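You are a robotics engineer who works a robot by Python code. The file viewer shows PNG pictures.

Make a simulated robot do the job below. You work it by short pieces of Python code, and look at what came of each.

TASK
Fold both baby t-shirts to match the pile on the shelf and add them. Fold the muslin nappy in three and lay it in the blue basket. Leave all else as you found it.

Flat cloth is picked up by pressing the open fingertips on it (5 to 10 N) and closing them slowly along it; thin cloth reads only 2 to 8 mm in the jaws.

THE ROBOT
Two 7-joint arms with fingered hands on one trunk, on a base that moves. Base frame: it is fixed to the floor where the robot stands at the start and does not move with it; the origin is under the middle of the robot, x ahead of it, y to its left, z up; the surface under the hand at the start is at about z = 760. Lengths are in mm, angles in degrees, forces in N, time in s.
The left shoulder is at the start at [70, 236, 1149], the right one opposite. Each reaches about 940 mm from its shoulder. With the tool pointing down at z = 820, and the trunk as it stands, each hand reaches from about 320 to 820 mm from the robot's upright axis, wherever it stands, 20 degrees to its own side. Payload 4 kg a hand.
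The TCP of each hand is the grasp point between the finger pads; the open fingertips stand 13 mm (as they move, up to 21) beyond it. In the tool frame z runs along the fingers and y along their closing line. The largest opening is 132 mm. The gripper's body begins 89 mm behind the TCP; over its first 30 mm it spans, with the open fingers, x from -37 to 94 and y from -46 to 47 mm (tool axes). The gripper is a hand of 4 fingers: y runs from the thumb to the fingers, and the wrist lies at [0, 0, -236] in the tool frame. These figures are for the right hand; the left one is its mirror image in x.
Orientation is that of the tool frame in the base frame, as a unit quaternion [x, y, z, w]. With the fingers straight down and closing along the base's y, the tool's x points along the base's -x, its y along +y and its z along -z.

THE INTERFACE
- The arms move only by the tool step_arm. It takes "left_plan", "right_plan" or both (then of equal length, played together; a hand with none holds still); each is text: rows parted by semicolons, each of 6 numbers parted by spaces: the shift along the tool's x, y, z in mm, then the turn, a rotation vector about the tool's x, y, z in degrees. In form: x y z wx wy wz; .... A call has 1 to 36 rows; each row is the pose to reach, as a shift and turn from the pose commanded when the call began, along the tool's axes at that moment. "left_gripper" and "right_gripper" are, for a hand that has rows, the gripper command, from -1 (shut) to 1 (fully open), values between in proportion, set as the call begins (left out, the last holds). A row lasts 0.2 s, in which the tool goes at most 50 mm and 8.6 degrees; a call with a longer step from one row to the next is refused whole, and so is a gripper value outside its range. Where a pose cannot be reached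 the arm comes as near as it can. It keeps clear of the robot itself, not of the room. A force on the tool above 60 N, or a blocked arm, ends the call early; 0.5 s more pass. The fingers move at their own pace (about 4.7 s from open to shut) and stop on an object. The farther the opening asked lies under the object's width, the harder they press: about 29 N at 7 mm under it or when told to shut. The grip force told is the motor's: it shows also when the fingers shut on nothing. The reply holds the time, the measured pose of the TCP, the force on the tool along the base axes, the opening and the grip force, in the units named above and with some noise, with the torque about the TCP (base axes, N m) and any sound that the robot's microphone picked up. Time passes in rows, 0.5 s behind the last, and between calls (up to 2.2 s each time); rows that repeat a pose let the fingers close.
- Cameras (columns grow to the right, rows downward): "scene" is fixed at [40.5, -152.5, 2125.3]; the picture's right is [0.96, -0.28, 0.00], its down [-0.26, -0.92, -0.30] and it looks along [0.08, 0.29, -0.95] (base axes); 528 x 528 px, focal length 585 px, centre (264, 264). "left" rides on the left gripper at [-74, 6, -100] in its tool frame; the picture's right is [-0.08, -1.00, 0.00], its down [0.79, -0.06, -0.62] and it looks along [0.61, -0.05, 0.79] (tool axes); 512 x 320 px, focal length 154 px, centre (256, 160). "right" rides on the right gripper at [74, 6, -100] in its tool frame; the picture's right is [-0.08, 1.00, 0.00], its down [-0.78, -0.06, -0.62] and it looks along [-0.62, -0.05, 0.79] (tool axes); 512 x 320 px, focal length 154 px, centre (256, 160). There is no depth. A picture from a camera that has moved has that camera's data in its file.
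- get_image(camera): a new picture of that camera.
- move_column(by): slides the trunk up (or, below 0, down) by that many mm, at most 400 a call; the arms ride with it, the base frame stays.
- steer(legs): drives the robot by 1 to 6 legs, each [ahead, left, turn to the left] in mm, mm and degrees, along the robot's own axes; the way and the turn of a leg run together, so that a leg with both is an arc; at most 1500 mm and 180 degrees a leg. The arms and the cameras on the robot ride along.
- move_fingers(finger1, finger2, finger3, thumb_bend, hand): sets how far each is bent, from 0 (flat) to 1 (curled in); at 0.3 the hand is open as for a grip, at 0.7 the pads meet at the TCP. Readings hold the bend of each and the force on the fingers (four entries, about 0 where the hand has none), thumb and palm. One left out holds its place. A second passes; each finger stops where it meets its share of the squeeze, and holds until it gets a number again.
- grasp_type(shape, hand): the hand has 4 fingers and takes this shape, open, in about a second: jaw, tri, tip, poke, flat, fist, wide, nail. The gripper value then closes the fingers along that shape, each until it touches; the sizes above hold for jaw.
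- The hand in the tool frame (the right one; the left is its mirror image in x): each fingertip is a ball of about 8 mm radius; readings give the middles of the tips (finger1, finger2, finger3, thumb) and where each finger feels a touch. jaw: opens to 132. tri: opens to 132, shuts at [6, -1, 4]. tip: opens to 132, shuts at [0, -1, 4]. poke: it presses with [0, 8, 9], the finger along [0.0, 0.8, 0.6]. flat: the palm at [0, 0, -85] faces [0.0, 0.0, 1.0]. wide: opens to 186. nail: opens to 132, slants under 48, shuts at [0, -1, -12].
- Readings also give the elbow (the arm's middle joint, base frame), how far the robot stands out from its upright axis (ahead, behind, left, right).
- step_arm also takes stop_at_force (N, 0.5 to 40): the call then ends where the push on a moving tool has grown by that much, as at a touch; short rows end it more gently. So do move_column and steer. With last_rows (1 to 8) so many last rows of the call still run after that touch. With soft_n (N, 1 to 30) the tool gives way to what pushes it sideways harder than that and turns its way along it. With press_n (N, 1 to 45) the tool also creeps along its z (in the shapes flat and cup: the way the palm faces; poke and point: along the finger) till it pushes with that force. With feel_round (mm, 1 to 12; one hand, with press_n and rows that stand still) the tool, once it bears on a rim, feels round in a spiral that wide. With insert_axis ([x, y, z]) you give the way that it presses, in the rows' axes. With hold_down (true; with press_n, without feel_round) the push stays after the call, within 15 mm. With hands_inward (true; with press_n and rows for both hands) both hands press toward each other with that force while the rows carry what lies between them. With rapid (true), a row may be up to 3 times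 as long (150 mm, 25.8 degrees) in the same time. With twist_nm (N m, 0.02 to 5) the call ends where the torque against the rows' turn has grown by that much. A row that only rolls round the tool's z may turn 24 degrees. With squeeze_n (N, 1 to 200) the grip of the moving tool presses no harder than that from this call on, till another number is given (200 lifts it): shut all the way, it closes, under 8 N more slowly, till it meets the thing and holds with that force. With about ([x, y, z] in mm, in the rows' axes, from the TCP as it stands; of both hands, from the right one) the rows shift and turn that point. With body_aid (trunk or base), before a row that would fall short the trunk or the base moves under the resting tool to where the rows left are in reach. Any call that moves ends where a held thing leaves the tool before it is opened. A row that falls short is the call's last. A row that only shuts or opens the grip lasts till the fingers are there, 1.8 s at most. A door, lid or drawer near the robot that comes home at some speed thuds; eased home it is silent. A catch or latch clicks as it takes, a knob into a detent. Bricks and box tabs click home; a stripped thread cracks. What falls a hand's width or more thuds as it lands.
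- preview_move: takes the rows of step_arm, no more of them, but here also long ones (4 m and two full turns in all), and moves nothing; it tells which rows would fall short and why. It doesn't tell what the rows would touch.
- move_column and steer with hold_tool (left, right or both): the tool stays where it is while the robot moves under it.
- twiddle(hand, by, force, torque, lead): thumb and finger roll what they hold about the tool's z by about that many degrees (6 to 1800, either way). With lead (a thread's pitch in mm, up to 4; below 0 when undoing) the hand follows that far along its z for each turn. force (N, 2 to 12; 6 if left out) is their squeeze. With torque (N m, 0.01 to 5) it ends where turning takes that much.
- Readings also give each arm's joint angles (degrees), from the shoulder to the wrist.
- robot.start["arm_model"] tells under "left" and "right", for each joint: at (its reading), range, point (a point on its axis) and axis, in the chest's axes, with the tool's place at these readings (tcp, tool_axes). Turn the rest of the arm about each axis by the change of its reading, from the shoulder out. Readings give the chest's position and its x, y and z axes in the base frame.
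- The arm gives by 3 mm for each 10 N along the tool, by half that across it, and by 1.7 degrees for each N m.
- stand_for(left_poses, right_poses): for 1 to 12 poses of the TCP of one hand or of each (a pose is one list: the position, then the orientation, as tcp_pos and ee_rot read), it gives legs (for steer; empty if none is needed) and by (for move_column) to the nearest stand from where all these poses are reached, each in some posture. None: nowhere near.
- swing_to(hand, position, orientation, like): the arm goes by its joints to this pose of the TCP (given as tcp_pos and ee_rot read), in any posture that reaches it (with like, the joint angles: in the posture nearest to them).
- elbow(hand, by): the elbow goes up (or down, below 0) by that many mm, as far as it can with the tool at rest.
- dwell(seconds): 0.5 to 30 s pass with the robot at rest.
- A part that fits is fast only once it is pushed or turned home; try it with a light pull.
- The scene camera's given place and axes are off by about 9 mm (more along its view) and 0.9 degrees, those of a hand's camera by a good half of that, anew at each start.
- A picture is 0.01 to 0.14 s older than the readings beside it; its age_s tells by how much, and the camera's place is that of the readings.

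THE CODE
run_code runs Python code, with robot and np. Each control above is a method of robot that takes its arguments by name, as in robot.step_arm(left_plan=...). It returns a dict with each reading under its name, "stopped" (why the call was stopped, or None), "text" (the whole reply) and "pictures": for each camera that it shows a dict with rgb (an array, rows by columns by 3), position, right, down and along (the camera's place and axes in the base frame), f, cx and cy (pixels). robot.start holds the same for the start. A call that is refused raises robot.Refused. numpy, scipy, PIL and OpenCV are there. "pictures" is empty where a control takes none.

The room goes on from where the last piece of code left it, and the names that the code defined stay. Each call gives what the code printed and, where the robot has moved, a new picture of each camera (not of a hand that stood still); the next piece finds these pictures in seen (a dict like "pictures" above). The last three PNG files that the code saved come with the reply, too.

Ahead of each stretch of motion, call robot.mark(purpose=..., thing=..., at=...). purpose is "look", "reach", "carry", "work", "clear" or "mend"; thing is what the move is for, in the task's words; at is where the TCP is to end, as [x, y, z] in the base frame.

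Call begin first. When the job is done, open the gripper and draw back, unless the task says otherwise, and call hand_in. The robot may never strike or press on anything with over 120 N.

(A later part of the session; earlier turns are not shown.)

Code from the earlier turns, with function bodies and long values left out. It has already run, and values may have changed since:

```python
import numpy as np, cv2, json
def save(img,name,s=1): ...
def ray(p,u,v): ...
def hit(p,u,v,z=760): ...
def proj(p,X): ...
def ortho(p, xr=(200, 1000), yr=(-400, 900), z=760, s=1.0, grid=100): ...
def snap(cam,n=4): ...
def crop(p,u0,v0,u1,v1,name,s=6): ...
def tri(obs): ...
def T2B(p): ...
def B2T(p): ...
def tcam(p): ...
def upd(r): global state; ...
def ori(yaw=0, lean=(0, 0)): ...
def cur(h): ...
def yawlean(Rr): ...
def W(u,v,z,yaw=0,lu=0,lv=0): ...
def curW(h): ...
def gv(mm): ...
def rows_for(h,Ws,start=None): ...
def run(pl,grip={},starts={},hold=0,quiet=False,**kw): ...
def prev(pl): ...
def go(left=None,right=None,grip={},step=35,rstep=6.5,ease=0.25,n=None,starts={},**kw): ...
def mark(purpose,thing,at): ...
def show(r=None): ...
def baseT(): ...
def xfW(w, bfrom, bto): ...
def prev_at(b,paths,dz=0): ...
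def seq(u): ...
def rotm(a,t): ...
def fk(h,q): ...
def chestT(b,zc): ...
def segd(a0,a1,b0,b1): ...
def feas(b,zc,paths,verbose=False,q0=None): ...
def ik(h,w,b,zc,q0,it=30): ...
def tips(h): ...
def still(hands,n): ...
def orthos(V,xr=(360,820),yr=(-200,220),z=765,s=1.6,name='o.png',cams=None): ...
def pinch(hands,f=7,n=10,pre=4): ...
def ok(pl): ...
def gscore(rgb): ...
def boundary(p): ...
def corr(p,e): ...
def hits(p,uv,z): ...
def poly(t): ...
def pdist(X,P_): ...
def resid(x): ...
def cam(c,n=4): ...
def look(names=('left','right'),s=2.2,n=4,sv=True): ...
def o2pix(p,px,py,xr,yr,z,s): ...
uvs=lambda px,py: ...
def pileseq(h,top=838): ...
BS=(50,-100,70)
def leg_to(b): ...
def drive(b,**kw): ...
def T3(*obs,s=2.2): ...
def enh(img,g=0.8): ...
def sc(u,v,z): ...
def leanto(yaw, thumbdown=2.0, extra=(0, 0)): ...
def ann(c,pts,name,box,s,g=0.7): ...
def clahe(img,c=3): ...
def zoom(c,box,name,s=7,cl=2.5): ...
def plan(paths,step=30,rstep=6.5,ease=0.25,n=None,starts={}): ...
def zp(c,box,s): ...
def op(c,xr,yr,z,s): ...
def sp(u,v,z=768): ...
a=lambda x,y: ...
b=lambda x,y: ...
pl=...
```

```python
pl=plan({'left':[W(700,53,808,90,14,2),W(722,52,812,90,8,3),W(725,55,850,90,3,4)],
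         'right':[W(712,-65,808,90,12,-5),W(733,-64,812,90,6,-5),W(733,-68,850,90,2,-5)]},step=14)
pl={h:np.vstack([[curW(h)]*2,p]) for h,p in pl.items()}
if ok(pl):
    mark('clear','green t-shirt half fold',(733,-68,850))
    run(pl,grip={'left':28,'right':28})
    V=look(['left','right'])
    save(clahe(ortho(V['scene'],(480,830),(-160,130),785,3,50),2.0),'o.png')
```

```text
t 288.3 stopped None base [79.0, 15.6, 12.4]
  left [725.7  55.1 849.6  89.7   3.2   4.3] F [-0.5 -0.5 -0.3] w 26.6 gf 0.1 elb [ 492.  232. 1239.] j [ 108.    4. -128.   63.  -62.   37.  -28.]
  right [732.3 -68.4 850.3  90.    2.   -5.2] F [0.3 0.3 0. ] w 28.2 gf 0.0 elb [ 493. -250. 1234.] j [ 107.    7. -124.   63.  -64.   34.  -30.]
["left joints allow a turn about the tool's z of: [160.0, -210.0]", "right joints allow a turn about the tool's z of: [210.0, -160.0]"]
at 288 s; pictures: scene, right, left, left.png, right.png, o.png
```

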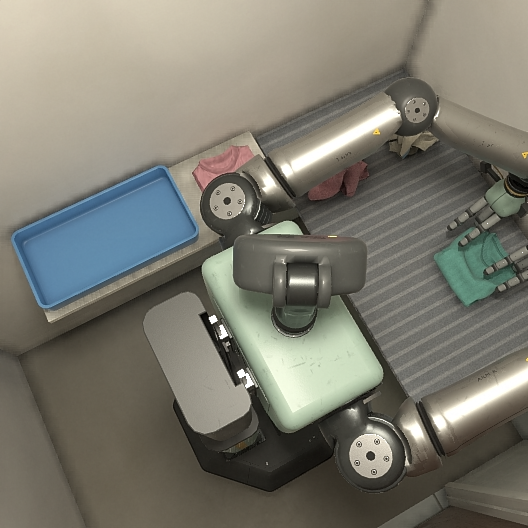

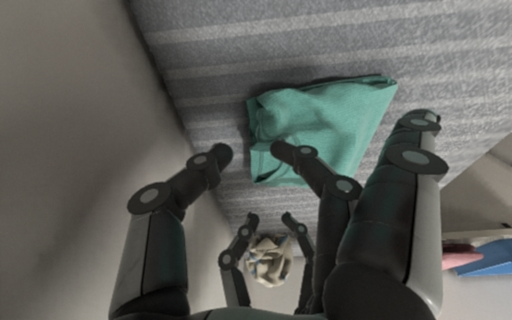

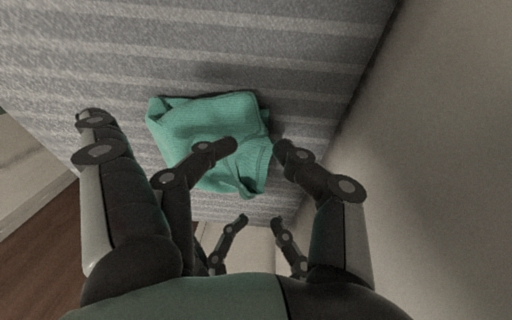

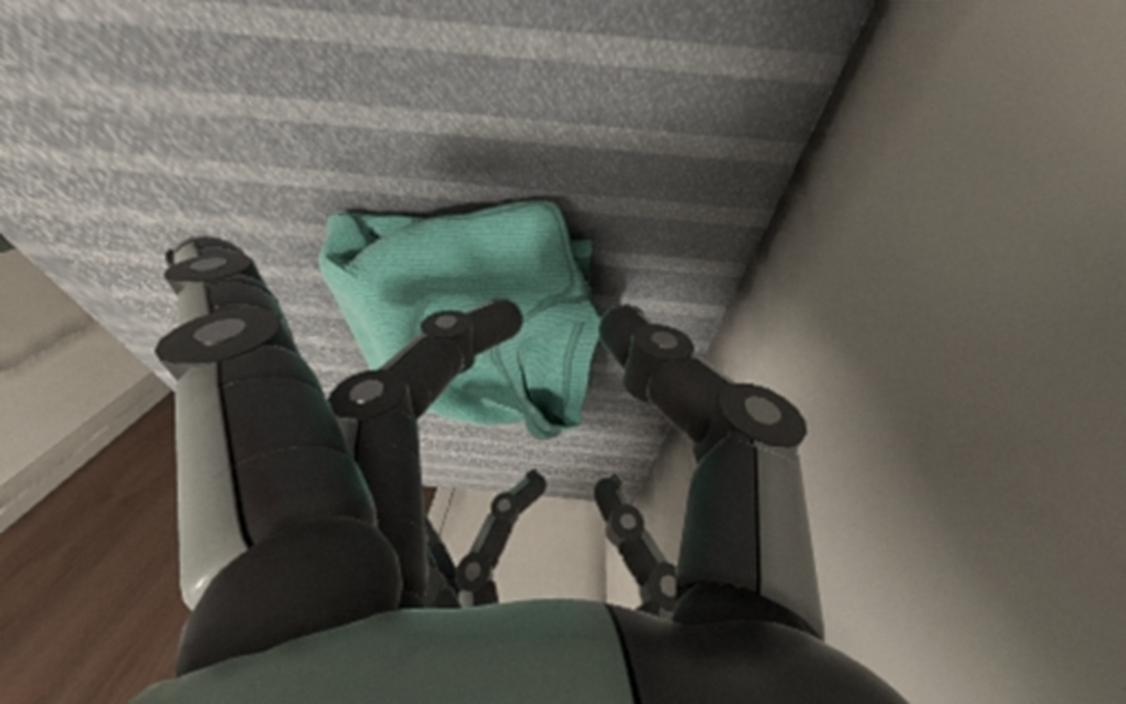

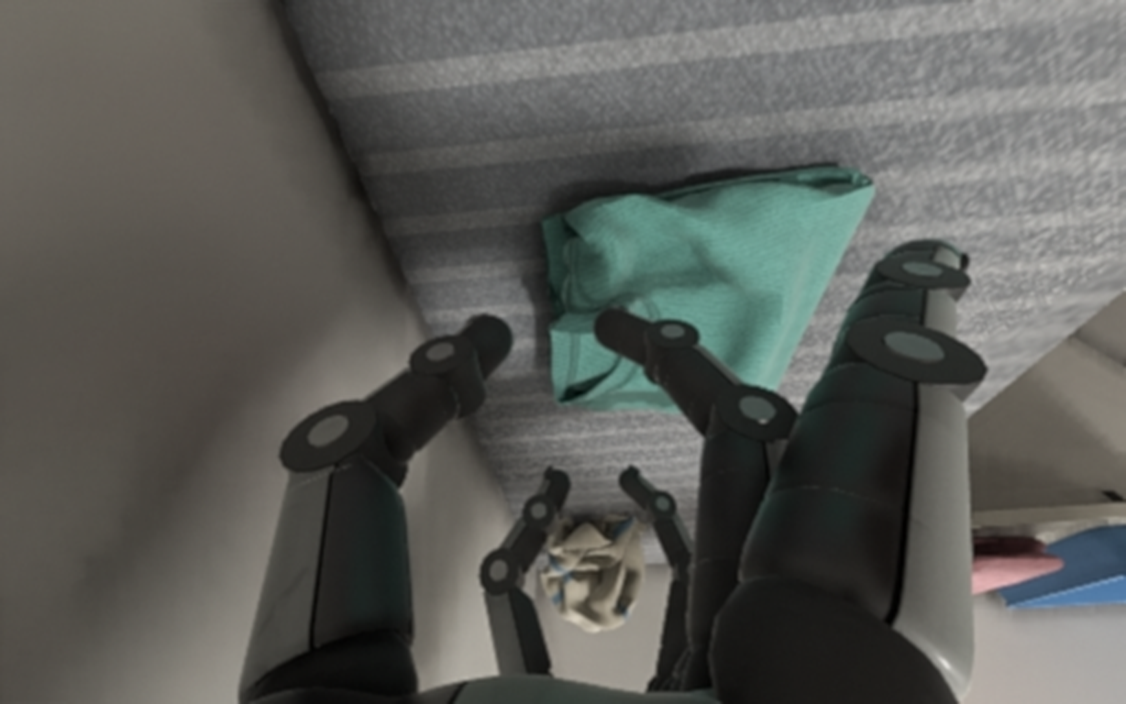

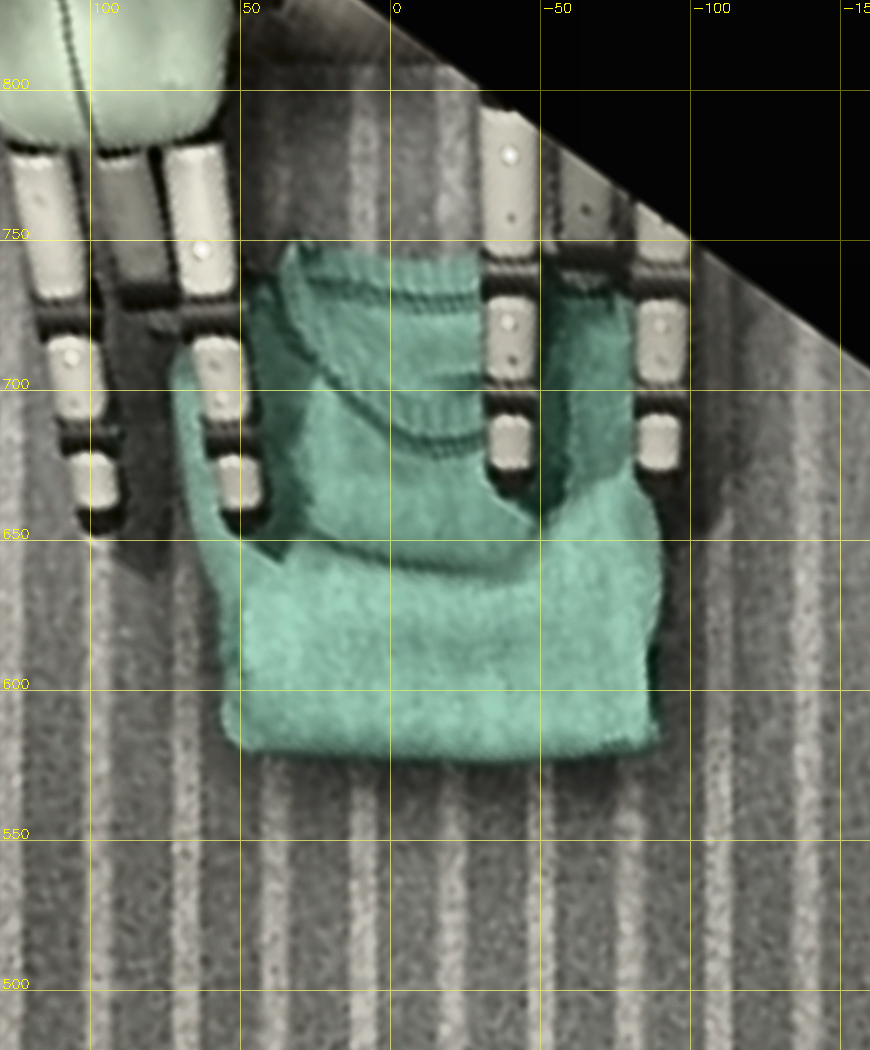

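```python
pl=plan({'left':[W(703,44,828,90,2,5),W(696,40,790,90,2,5)],'right':[W(708,-65,828,90,2,-5),W(701,-63,790,90,2,-5)]},step=14)
if ok(pl):
    mark('reach','folded green t-shirt',(701,-63,782))
    run(pl,grip={'left':44,'right':44})
    r=pinch(['left','right'],f=9,n=11,pre=5)
    V=look(['left','right'])
```

```text
t 290.1 stopped None base [79.0, 15.6, 12.4]
  left [695.7  39.5 790.2  90.2   2.    4.8] F [-0.2 -0.2  0.5] w 42.1 gf 0.0 elb [ 498.  249. 1210.] j [ 103.    6. -124.   71.  -58.   26.  -22.]
  right [700.6 -63.5 789.7  90.    2.   -5.2] F [ 0.2 -0.1  0.5] w 43.4 gf 0.0 elb [ 498. -269. 1204.] j [ 102.   10. -122.   71.  -60.   24.  -26.]
["left joints allow a turn about the tool's z of: [160.0, -210.0]", "right joints allow a turn about the tool's z of: [210.0, -160.0]"]
touch [('left', array([695.5,  39.4, 780.8]), 7.5), ('right', array([700.4, -62.5, 778.7]), 6.6)]
t 296.9 stopped None base [79.0, 15.6, 12.4]
  left [694.3  39.1 778.8  90.2   2.2   4.9] F [-1.2 -0.5  9.4] w 13.3 gf 28.7 elb [ 500.  246. 1201.] j [ 101.    6. -125.   70.  -58.   26.  -22.]
  right [698.8 -62.1 776.2  89.9   2.7  -4.8] F [-2.7 -0.3  9.3] w 13.1 gf 29.2 elb [ 500. -262. 1194.] j [ 100.    9. -123.   69.  -60.   25.  -26.]
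["left joints allow a turn about the tool's z of: [160.0, -210.0]", "right joints allow a turn about the tool's z of: [210.0, -160.0]"]
at 298 s; pictures: scene, right, left, left.png, right.png
```

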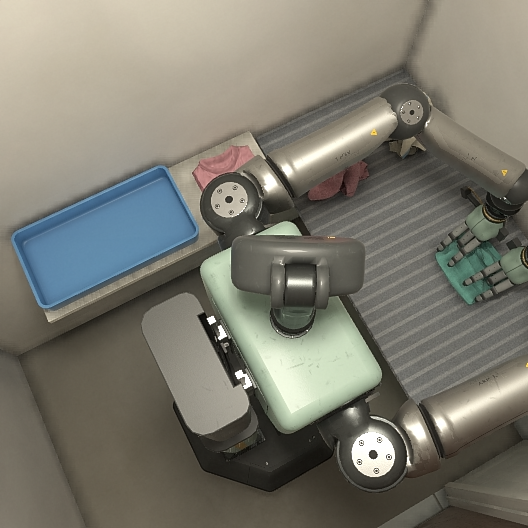

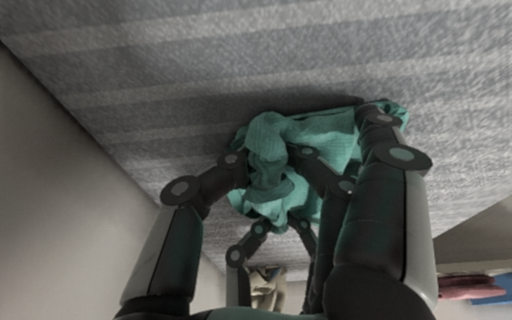

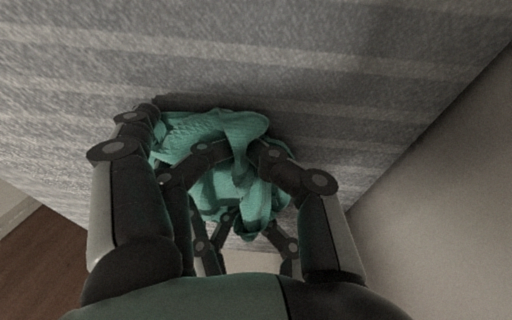

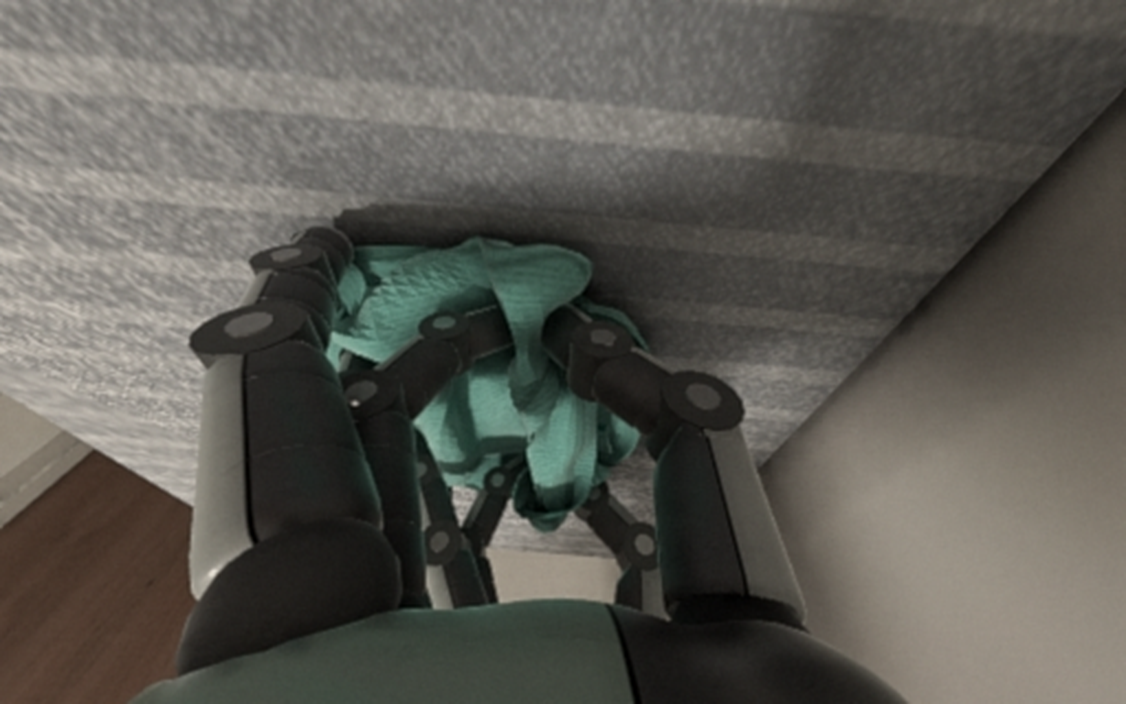

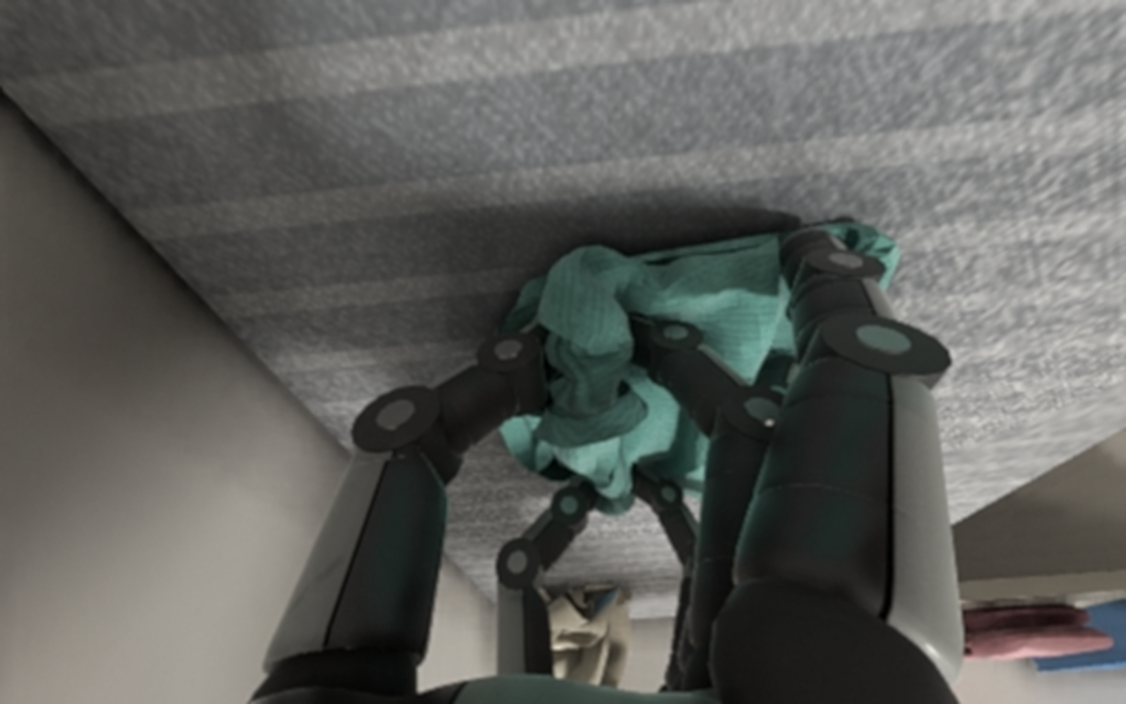

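```python
pl=plan({'left':[W(690,39,812,90,0,5),W(665,39,850,90,-4,5)],'right':[W(694,-62,812,90,0,-5),W(669,-62,850,90,-4,-5)]},step=18)
if ok(pl):
    mark('carry','folded green t-shirt',(669,-62,850))
    run(pl)
    V=look(['left','right'])
    save(clahe(ortho(V['scene'],(480,830),(-160,130),785,3,50),2.0),'o.png')
```

```text
t 301.9 stopped None base [79.0, 15.6, 12.4]
  left [665.5  39.  846.1  89.8  -4.3   4.9] F [-0.3 -0.6 -0.3] w 12.6 gf 29.1 elb [ 484.  292. 1252.] j [ 110.   14. -119.   89.  -60.   16.  -14.]
  right [670.1 -62.2 845.9  89.9  -4.6  -5.1] F [-0.1  0.1 -0.3] w 12.0 gf 29.1 elb [ 482. -313. 1244.] j [ 108.   18. -117.   90.  -62.   14.  -16.]
["left joints allow a turn about the tool's z of: [170.0, -190.0]", "right joints allow a turn about the tool's z of: [190.0, -170.0]"]
at 302 s; pictures: scene, right, left, left.png, right.png, o.png
```

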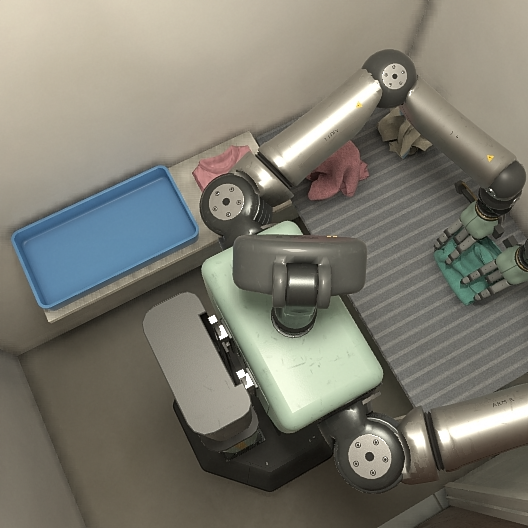

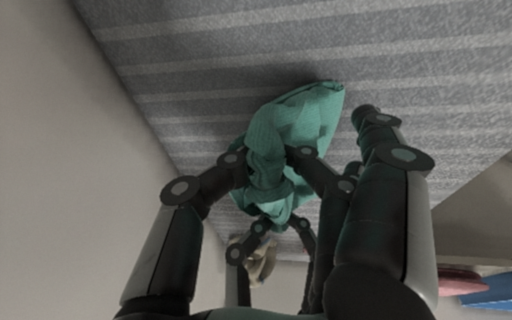

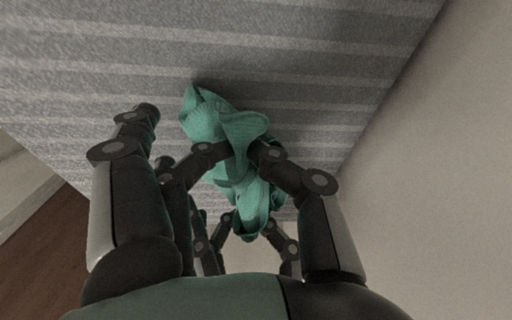

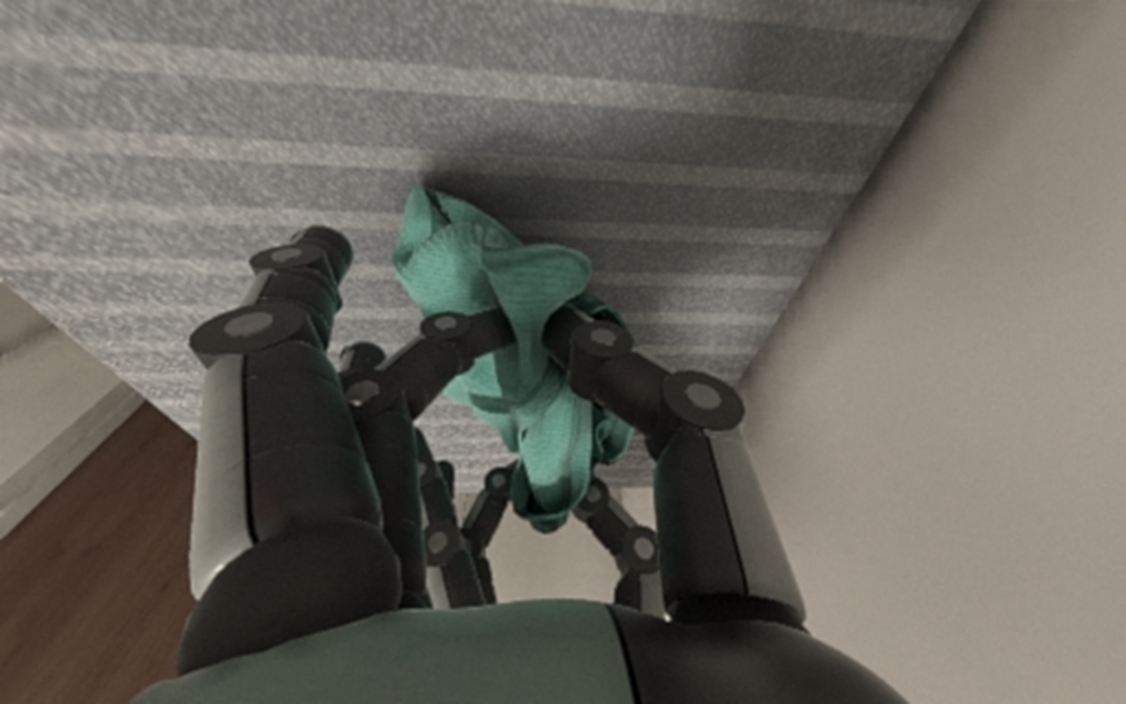

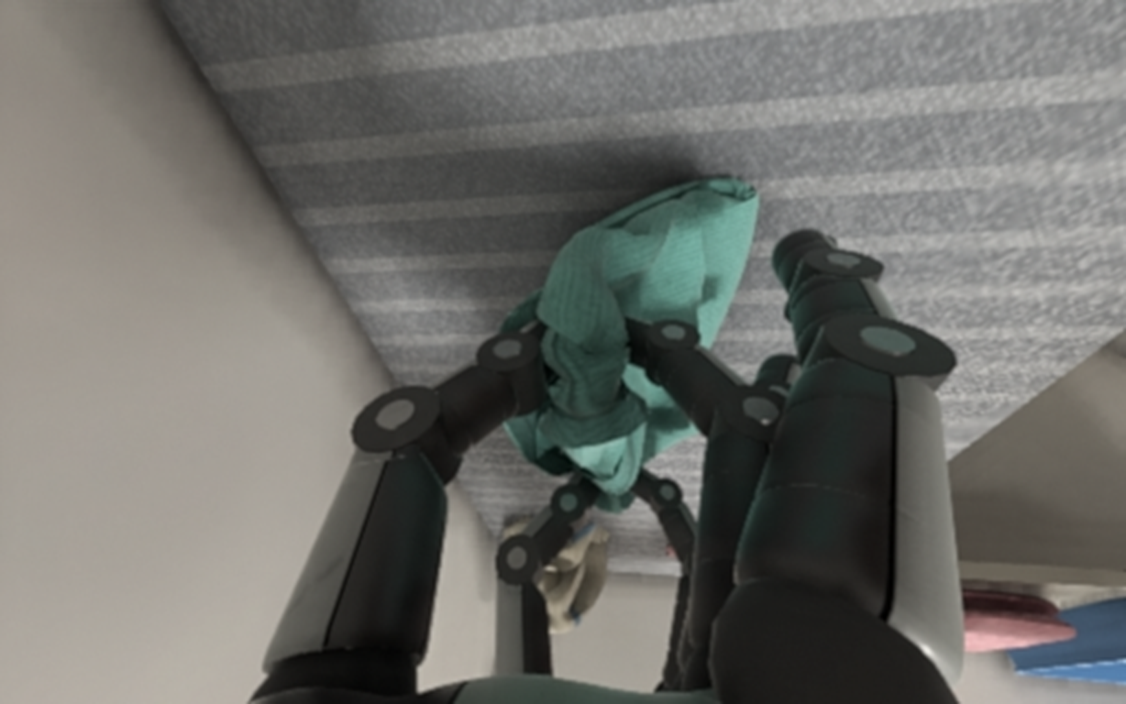

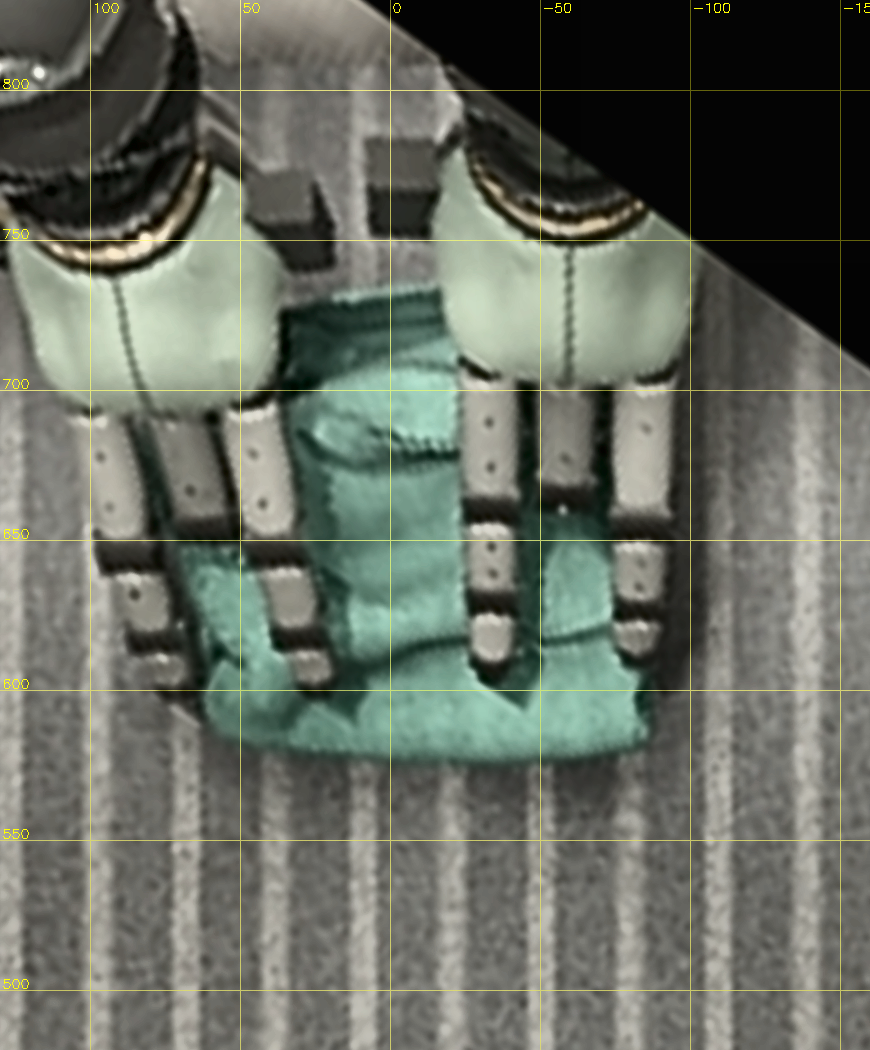

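```python
b0=baseT(); print(b0,BS)
def pilepath(z0=990):
    P={}
    for h,du,s in (('left',-51,-1),('right',51,1)):
        P[h]=[W(237+du,345,z0,180,5*s,-10),W(237+du,365,950,180,5*s,-10),W(237+du,420,925,180,5*s,-8),W(237+du,462,868,180,5*s,-5)]
    return P
P=pilepath()
print(feas(BS,1148.5,P,True))
print({h:xfW(P[h][0],BS,b0).round(0) for h in P})
```

```text
[80.5 -1.4  0.2] (50, -100, 70)
0 left [ 138.   14. -117.  116.  -57.   24.   32.] err 0.0 0.0 marg 27.0 j 5 elb [-116.  289. 1395.] wr [ 165.  304. 1222.]
0 right [ 134.   26. -119.  113.  -57.   25.  -21.] err 0.0 0.0 marg 27.0 j 5 elb [ 497.   71. 1362.] wr [ 308.  304. 1222.]
   arm dist 118
1 left [ 132.   13. -120.  114.  -57.   19.   29.] err 0.0 0.0 marg 27.0 j 5 elb [-108.  312. 1369.] wr [ 165.  324. 1182.]
1 right [ 127.   24. -119.  110.  -57.   21.  -23.] err 0.0 0.0 marg 27.0 j 5 elb [ 496.   98. 1336.] wr [ 308.  324. 1182.]
   arm dist 118
2 left [ 125.   15. -122.  104.  -58.   19.   18.] err 0.0 0.0 marg 25.0 j 3 elb [-109.  338. 1333.] wr [ 165.  387. 1158.]
2 right [ 121.   17. -121.   95.  -57.   24.  -30.] err 0.0 0.0 marg 26.0 j 3 elb [ 467.  140. 1310.] wr [ 308.  387. 1158.]
   arm dist 118
3 left [ 115.   16. -122.   94.  -59.   17.    8.] err 0.0 0.0 marg 25.0 j 5 elb [-102.  365. 1278.] wr [ 165.  441. 1103.]
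3 right [ 111.   10. -122.   79.  -59.   25.  -38.] err 0.0 0.0 marg 25.0 j 5 elb [ 437.  182. 1259.] wr [ 309.  441. 1103.]
   arm dist 118
(np.float64(0.0), 25, 118)
{'left': array([545.,  25., 990., 110., -11.,   1.]), 'right': array([580., -71., 990., 110.,  -8.,  -8.])}
at 302 s; pictures: none, as the robot has not moved
```

```python
E={h:xfW(P[h][0],BS,b0) for h in P}
pl=plan({'left':[W(625,38,900,93,-7,4),E['left']],'right':[W(634,-63,900,93,-7,-6),E['right']]},step=28)
if ok(pl):
    mark('carry','folded green t-shirt',(288,345,990))
    run(pl)
    V=look(['left','right'])
```

```text
t 304.2 stopped None base [79.0, 15.6, 12.4]
  left [544.7  24.5 989.1 110.1 -10.8   1. ] F [-0.1 -0.2 -0.4] w 11.4 gf 29.4 elb [ 426.  307. 1358.] j [ 129.   17. -106.  117.  -70.   20.   30.]
  right [580.5 -71.2 990.1 110.1  -7.7  -7.9] F [ 0.   0.2 -0.3] w 11.8 gf 28.3 elb [ 419. -378. 1329.] j [ 126.   29. -108.  114.  -68.   21.  -23.]
["left joints allow a turn about the tool's z of: [210.0, -140.0]", "right joints allow a turn about the tool's z of: [190.0, -160.0]"]
at 305 s; pictures: scene, right, left, left.png, right.png
```

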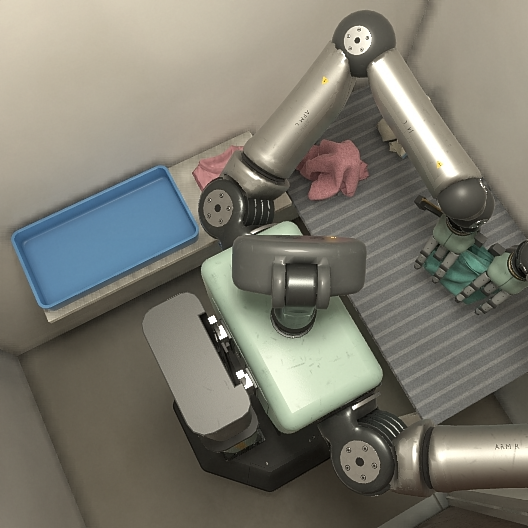

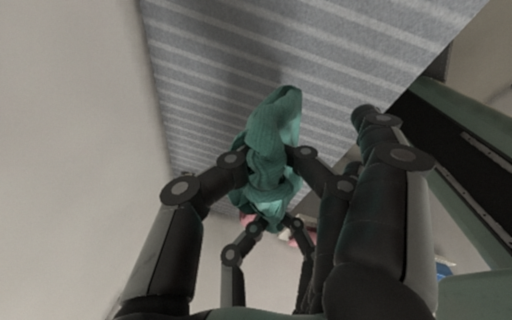

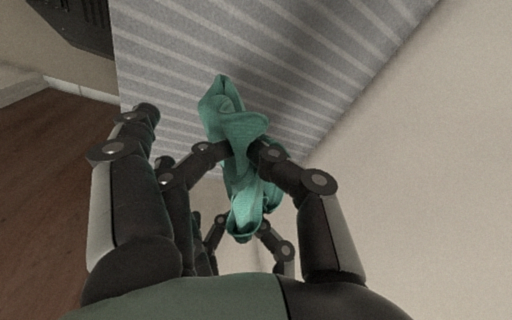

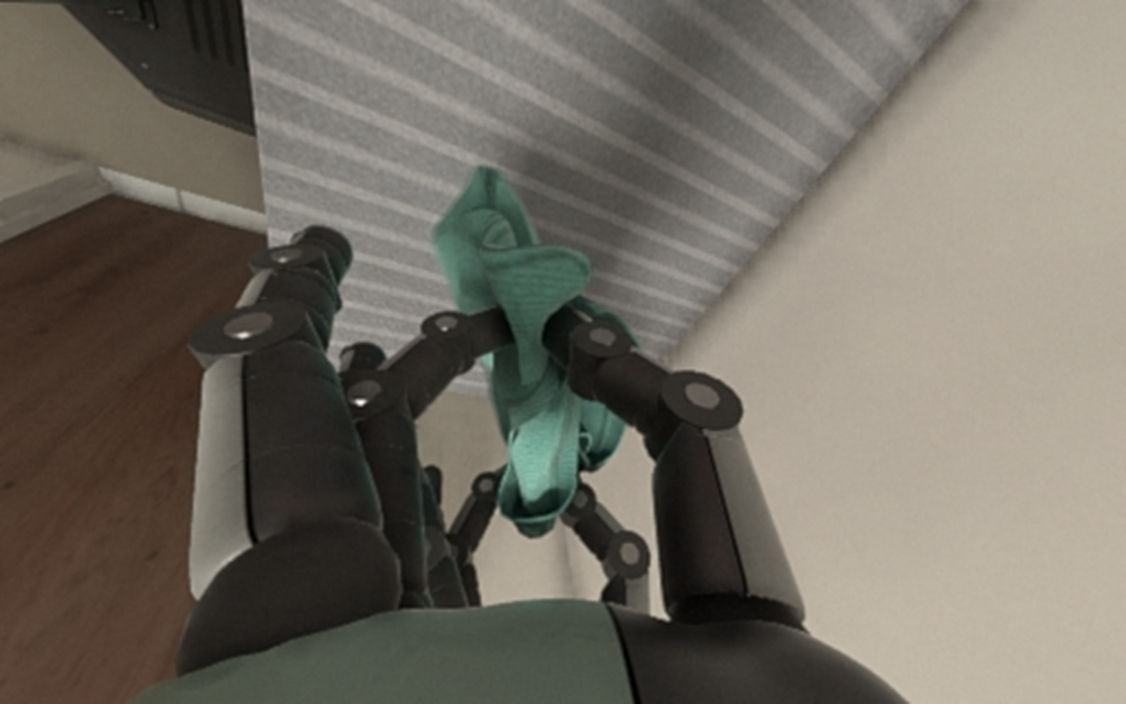

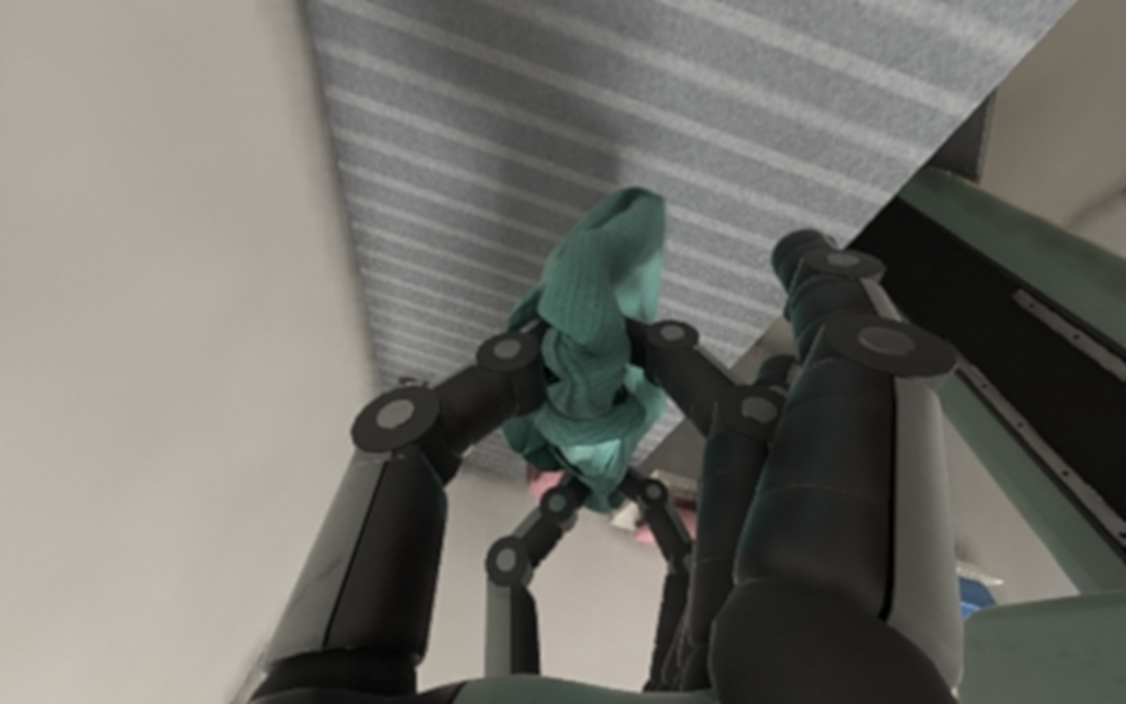

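```python
Vp=V
r=drive(BS)
V=look(['left','right'])
save(clahe(ortho(V['scene'],(80,420),(250,600),842,2.6,50),2.0),'o.png')
```

```text
t 309.1 stopped None base [74.7, -87.8, 81.4]
  left [194.6 340.5 989.  179.2  -5.3  -9.9] F [ 0.2 -0.4 -0.5] w 10.9 gf 28.8 elb [-114.  330. 1358.] j [ 129.   17. -106.  117.  -70.   20.   30.]
  right [296.5 339.  989.6 179.2   4.8 -10. ] F [-0.4  0.2 -0.2] w 11.7 gf 28.6 elb [ 525.   79. 1329.] j [ 126.   29. -108.  114.  -68.   21.  -23.]
base [  54.5 -101.6   69.2]
at 310 s; pictures: scene, right, left, left.png, right.png, o.png
```

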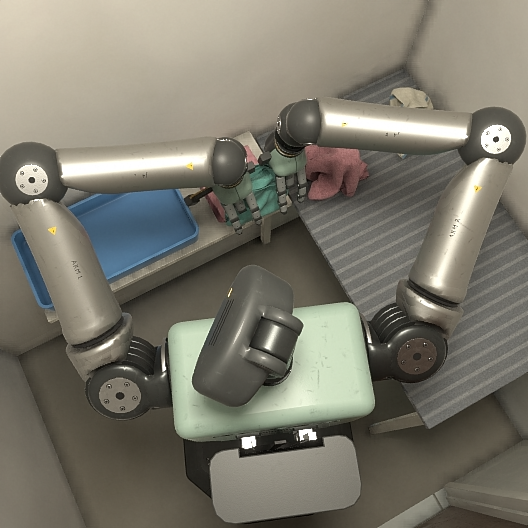

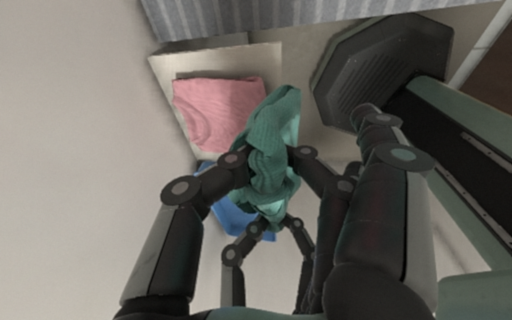

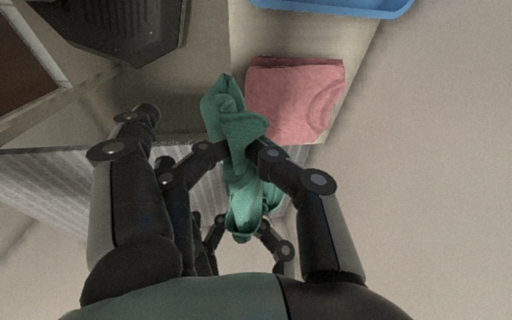

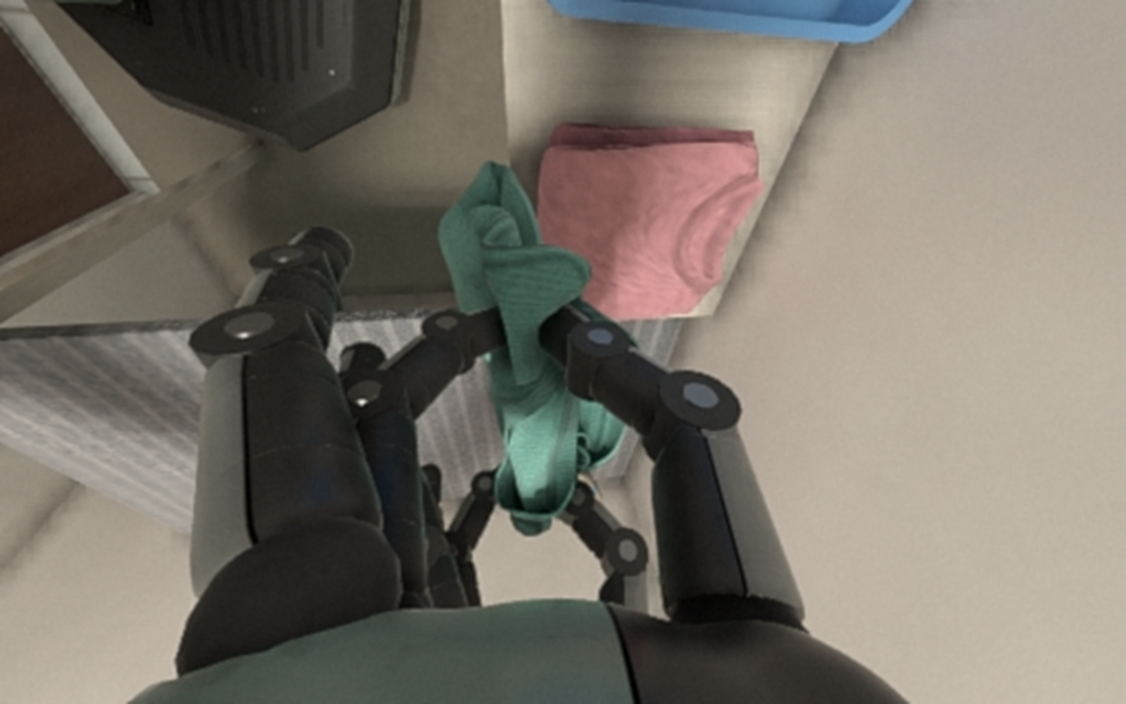

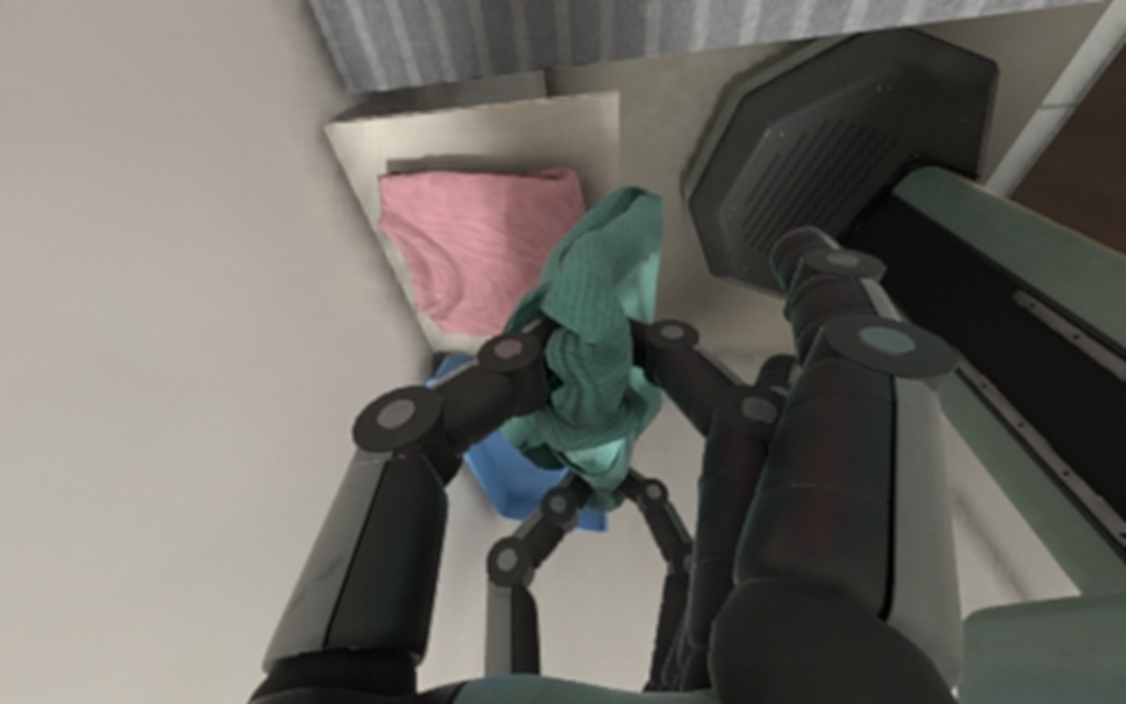

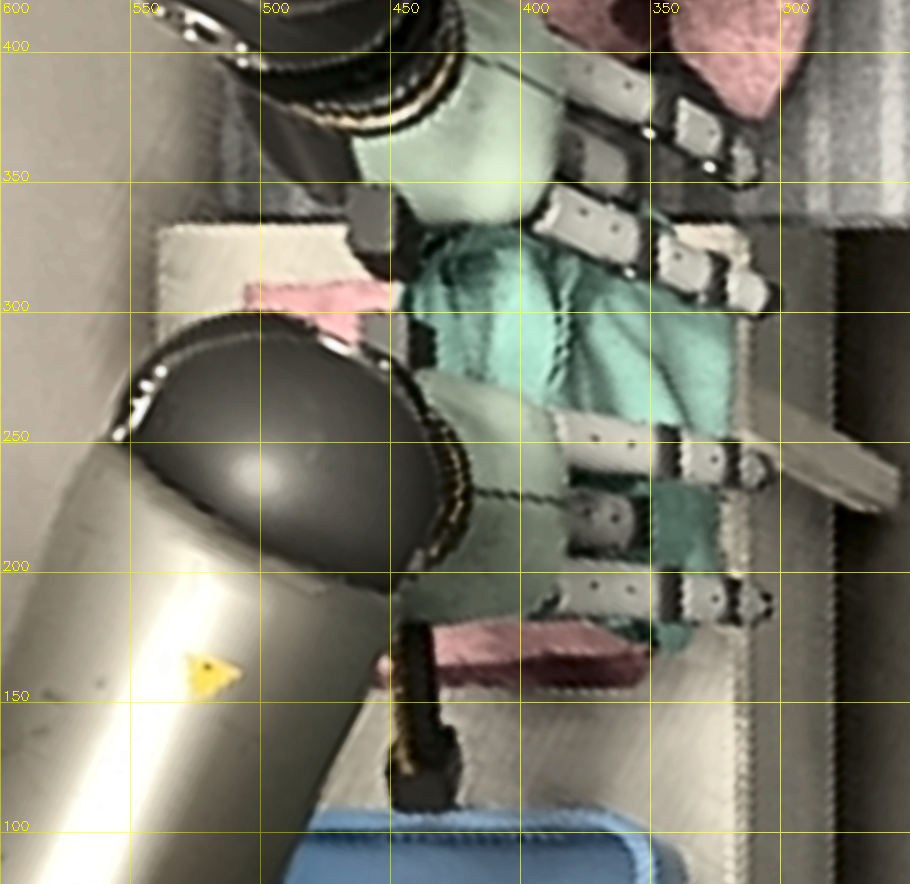

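```python
V=look(sv=False,n=8)
orthos(V,(100,380),(290,580),842,2.4,'o.png',cams=['left','right'])
zoom('left',(235,45,360,155),'l.png',8,1.5)
zoom('right',(160,65,280,165),'r.png',8,1.5)
a=lambda x,y:(V['left'],x/2.2,y/2.2); b=lambda x,y:(V['right'],x/2.2,y/2.2)
print('collar tips',tri([a(765,188),b(422,315)]),tri([a(718,283),b(379,222)]))
print('shelf corner',tri([a(713,315),b(326,126)]))
```

```text
collar tips (array([189.3, 509.8, 847.2]), [1.5, 1.5]) (array([275.9, 514.8, 837.6]), [0.7, 0.7])
shelf corner (array([337.3, 548.1, 807.8]), [2.6, 2.6])
at 310 s; pictures: o.png, l.png, r.png
```

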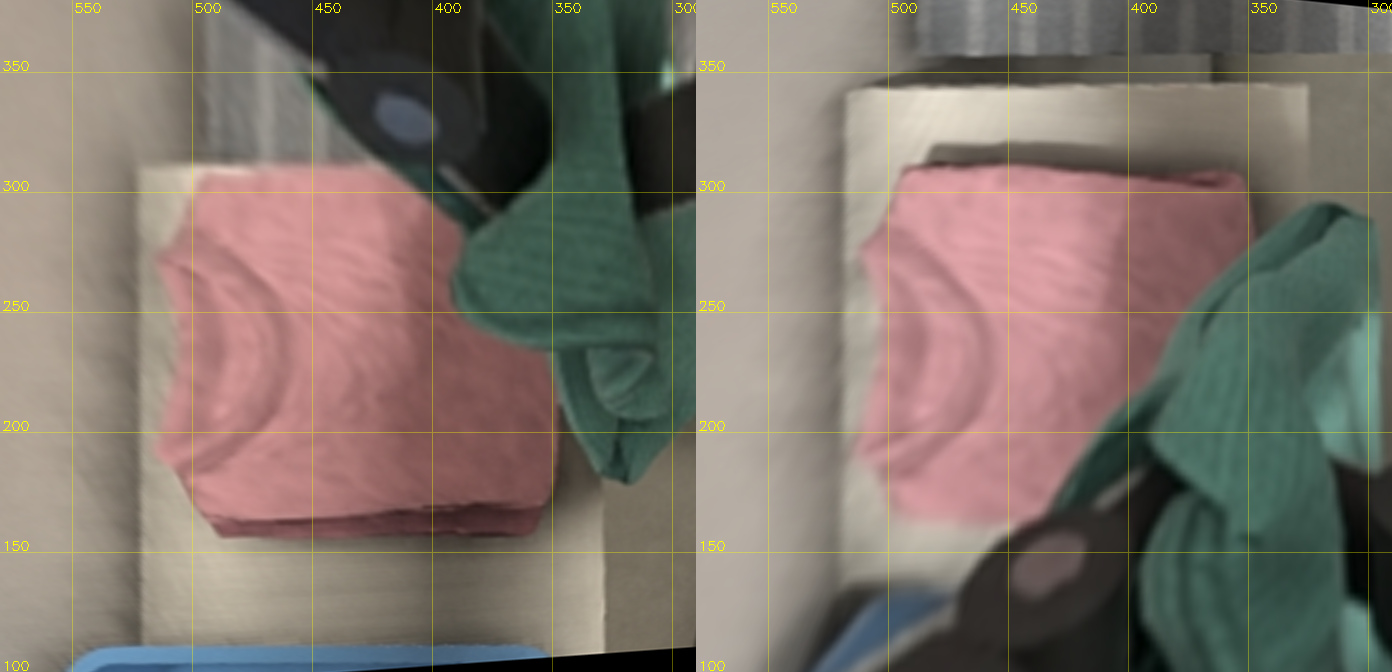

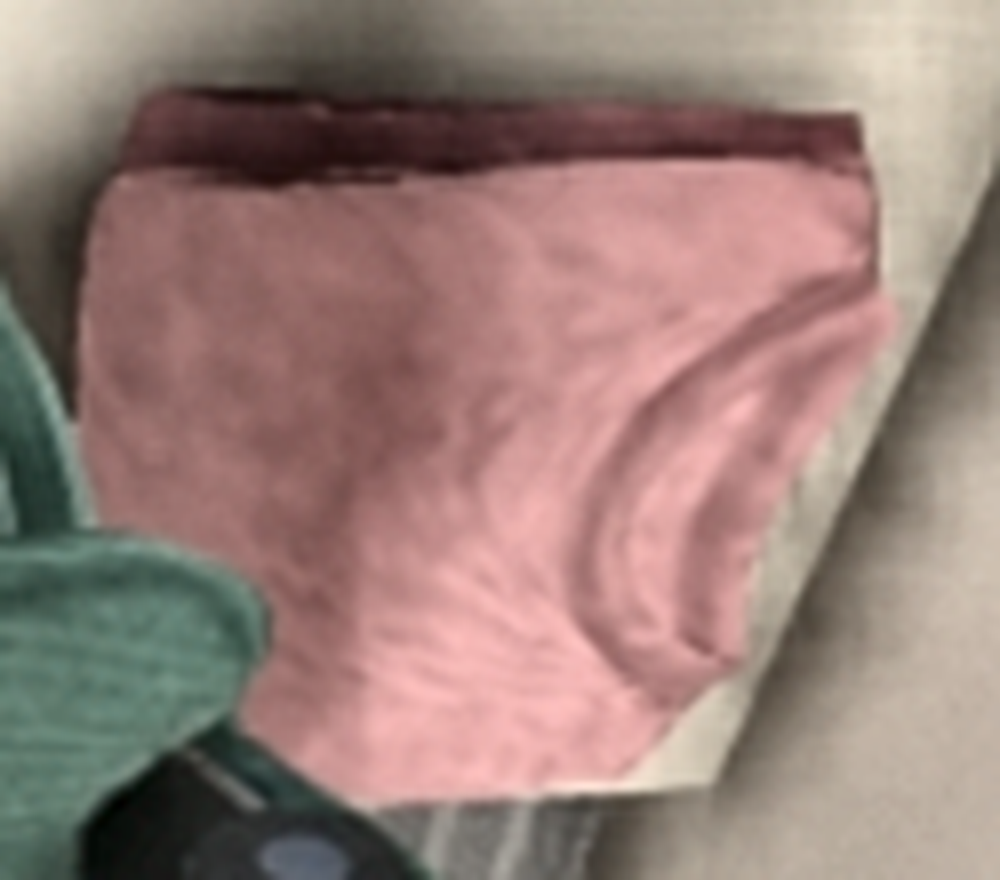

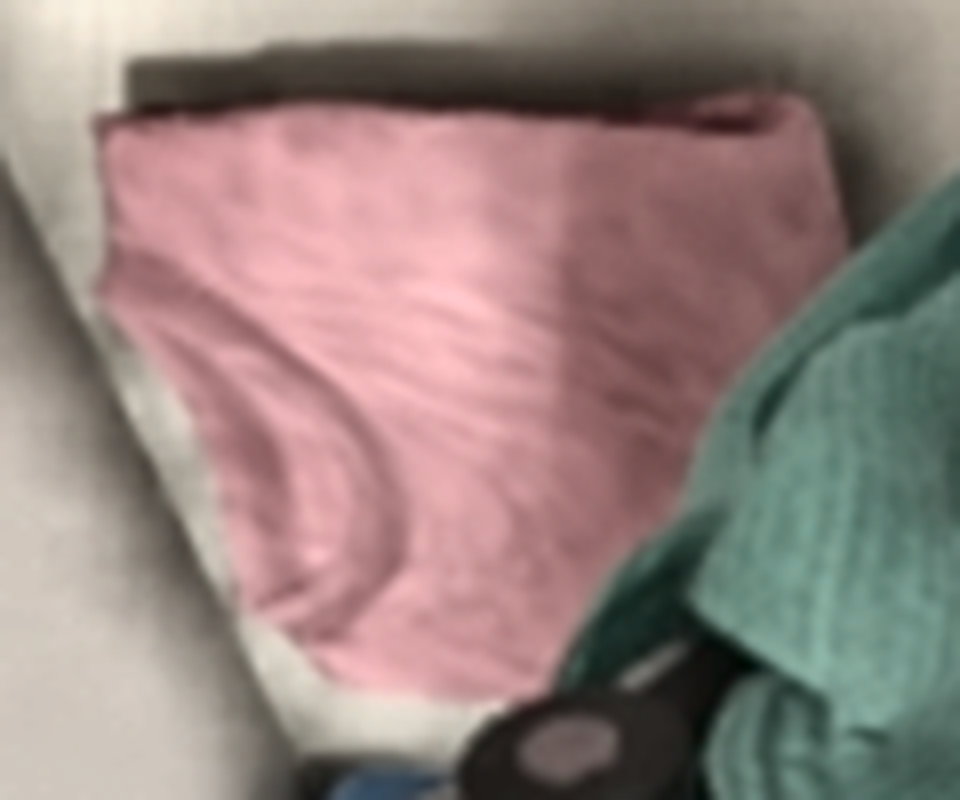

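```python
P={}
for h,du,s in (('left',-51,-1),('right',51,1)):
    P[h]=[W(236+du,372,978,180,5*s,-10),W(236+du,388,959,180,5*s,-9),W(236+du,425,938,180,5*s,-6),W(236+du,451,908,180,5*s,-2),W(236+du,464,876,180,5*s,1)]
pl=plan(P,step=15)
if ok(pl):
    mark('carry','folded green t-shirt onto the pile',(287,464,876))
    run(pl)
    V=look(['left','right'])
    save(clahe(ortho(V['scene'],(80,420),(250,600),860,2.6,50),2.0),'o.png')
```

```text
t 313.2 stopped None base [74.7, -87.8, 81.3]
  left [183.8 464.5 876.3 180.   -5.    1. ] F [ 0.3 -0.3  0. ] w 10.2 gf 28.9 elb [-108.  376. 1272.] j [ 114.   19. -119.   91.  -63.   23.    4.]
  right [286.3 464.2 876.2 179.9   4.8   0.6] F [0.  0.6 0.4] w 11.0 gf 28.9 elb [ 415.  195. 1254.] j [ 110.    4. -120.   70.  -66.   32.  -43.]
["left joints allow a turn about the tool's z of: [190.0, -170.0]", "right joints allow a turn about the tool's z of: [220.0, -150.0]"]
at 314 s; pictures: scene, right, left, left.png, right.png, o.png
```

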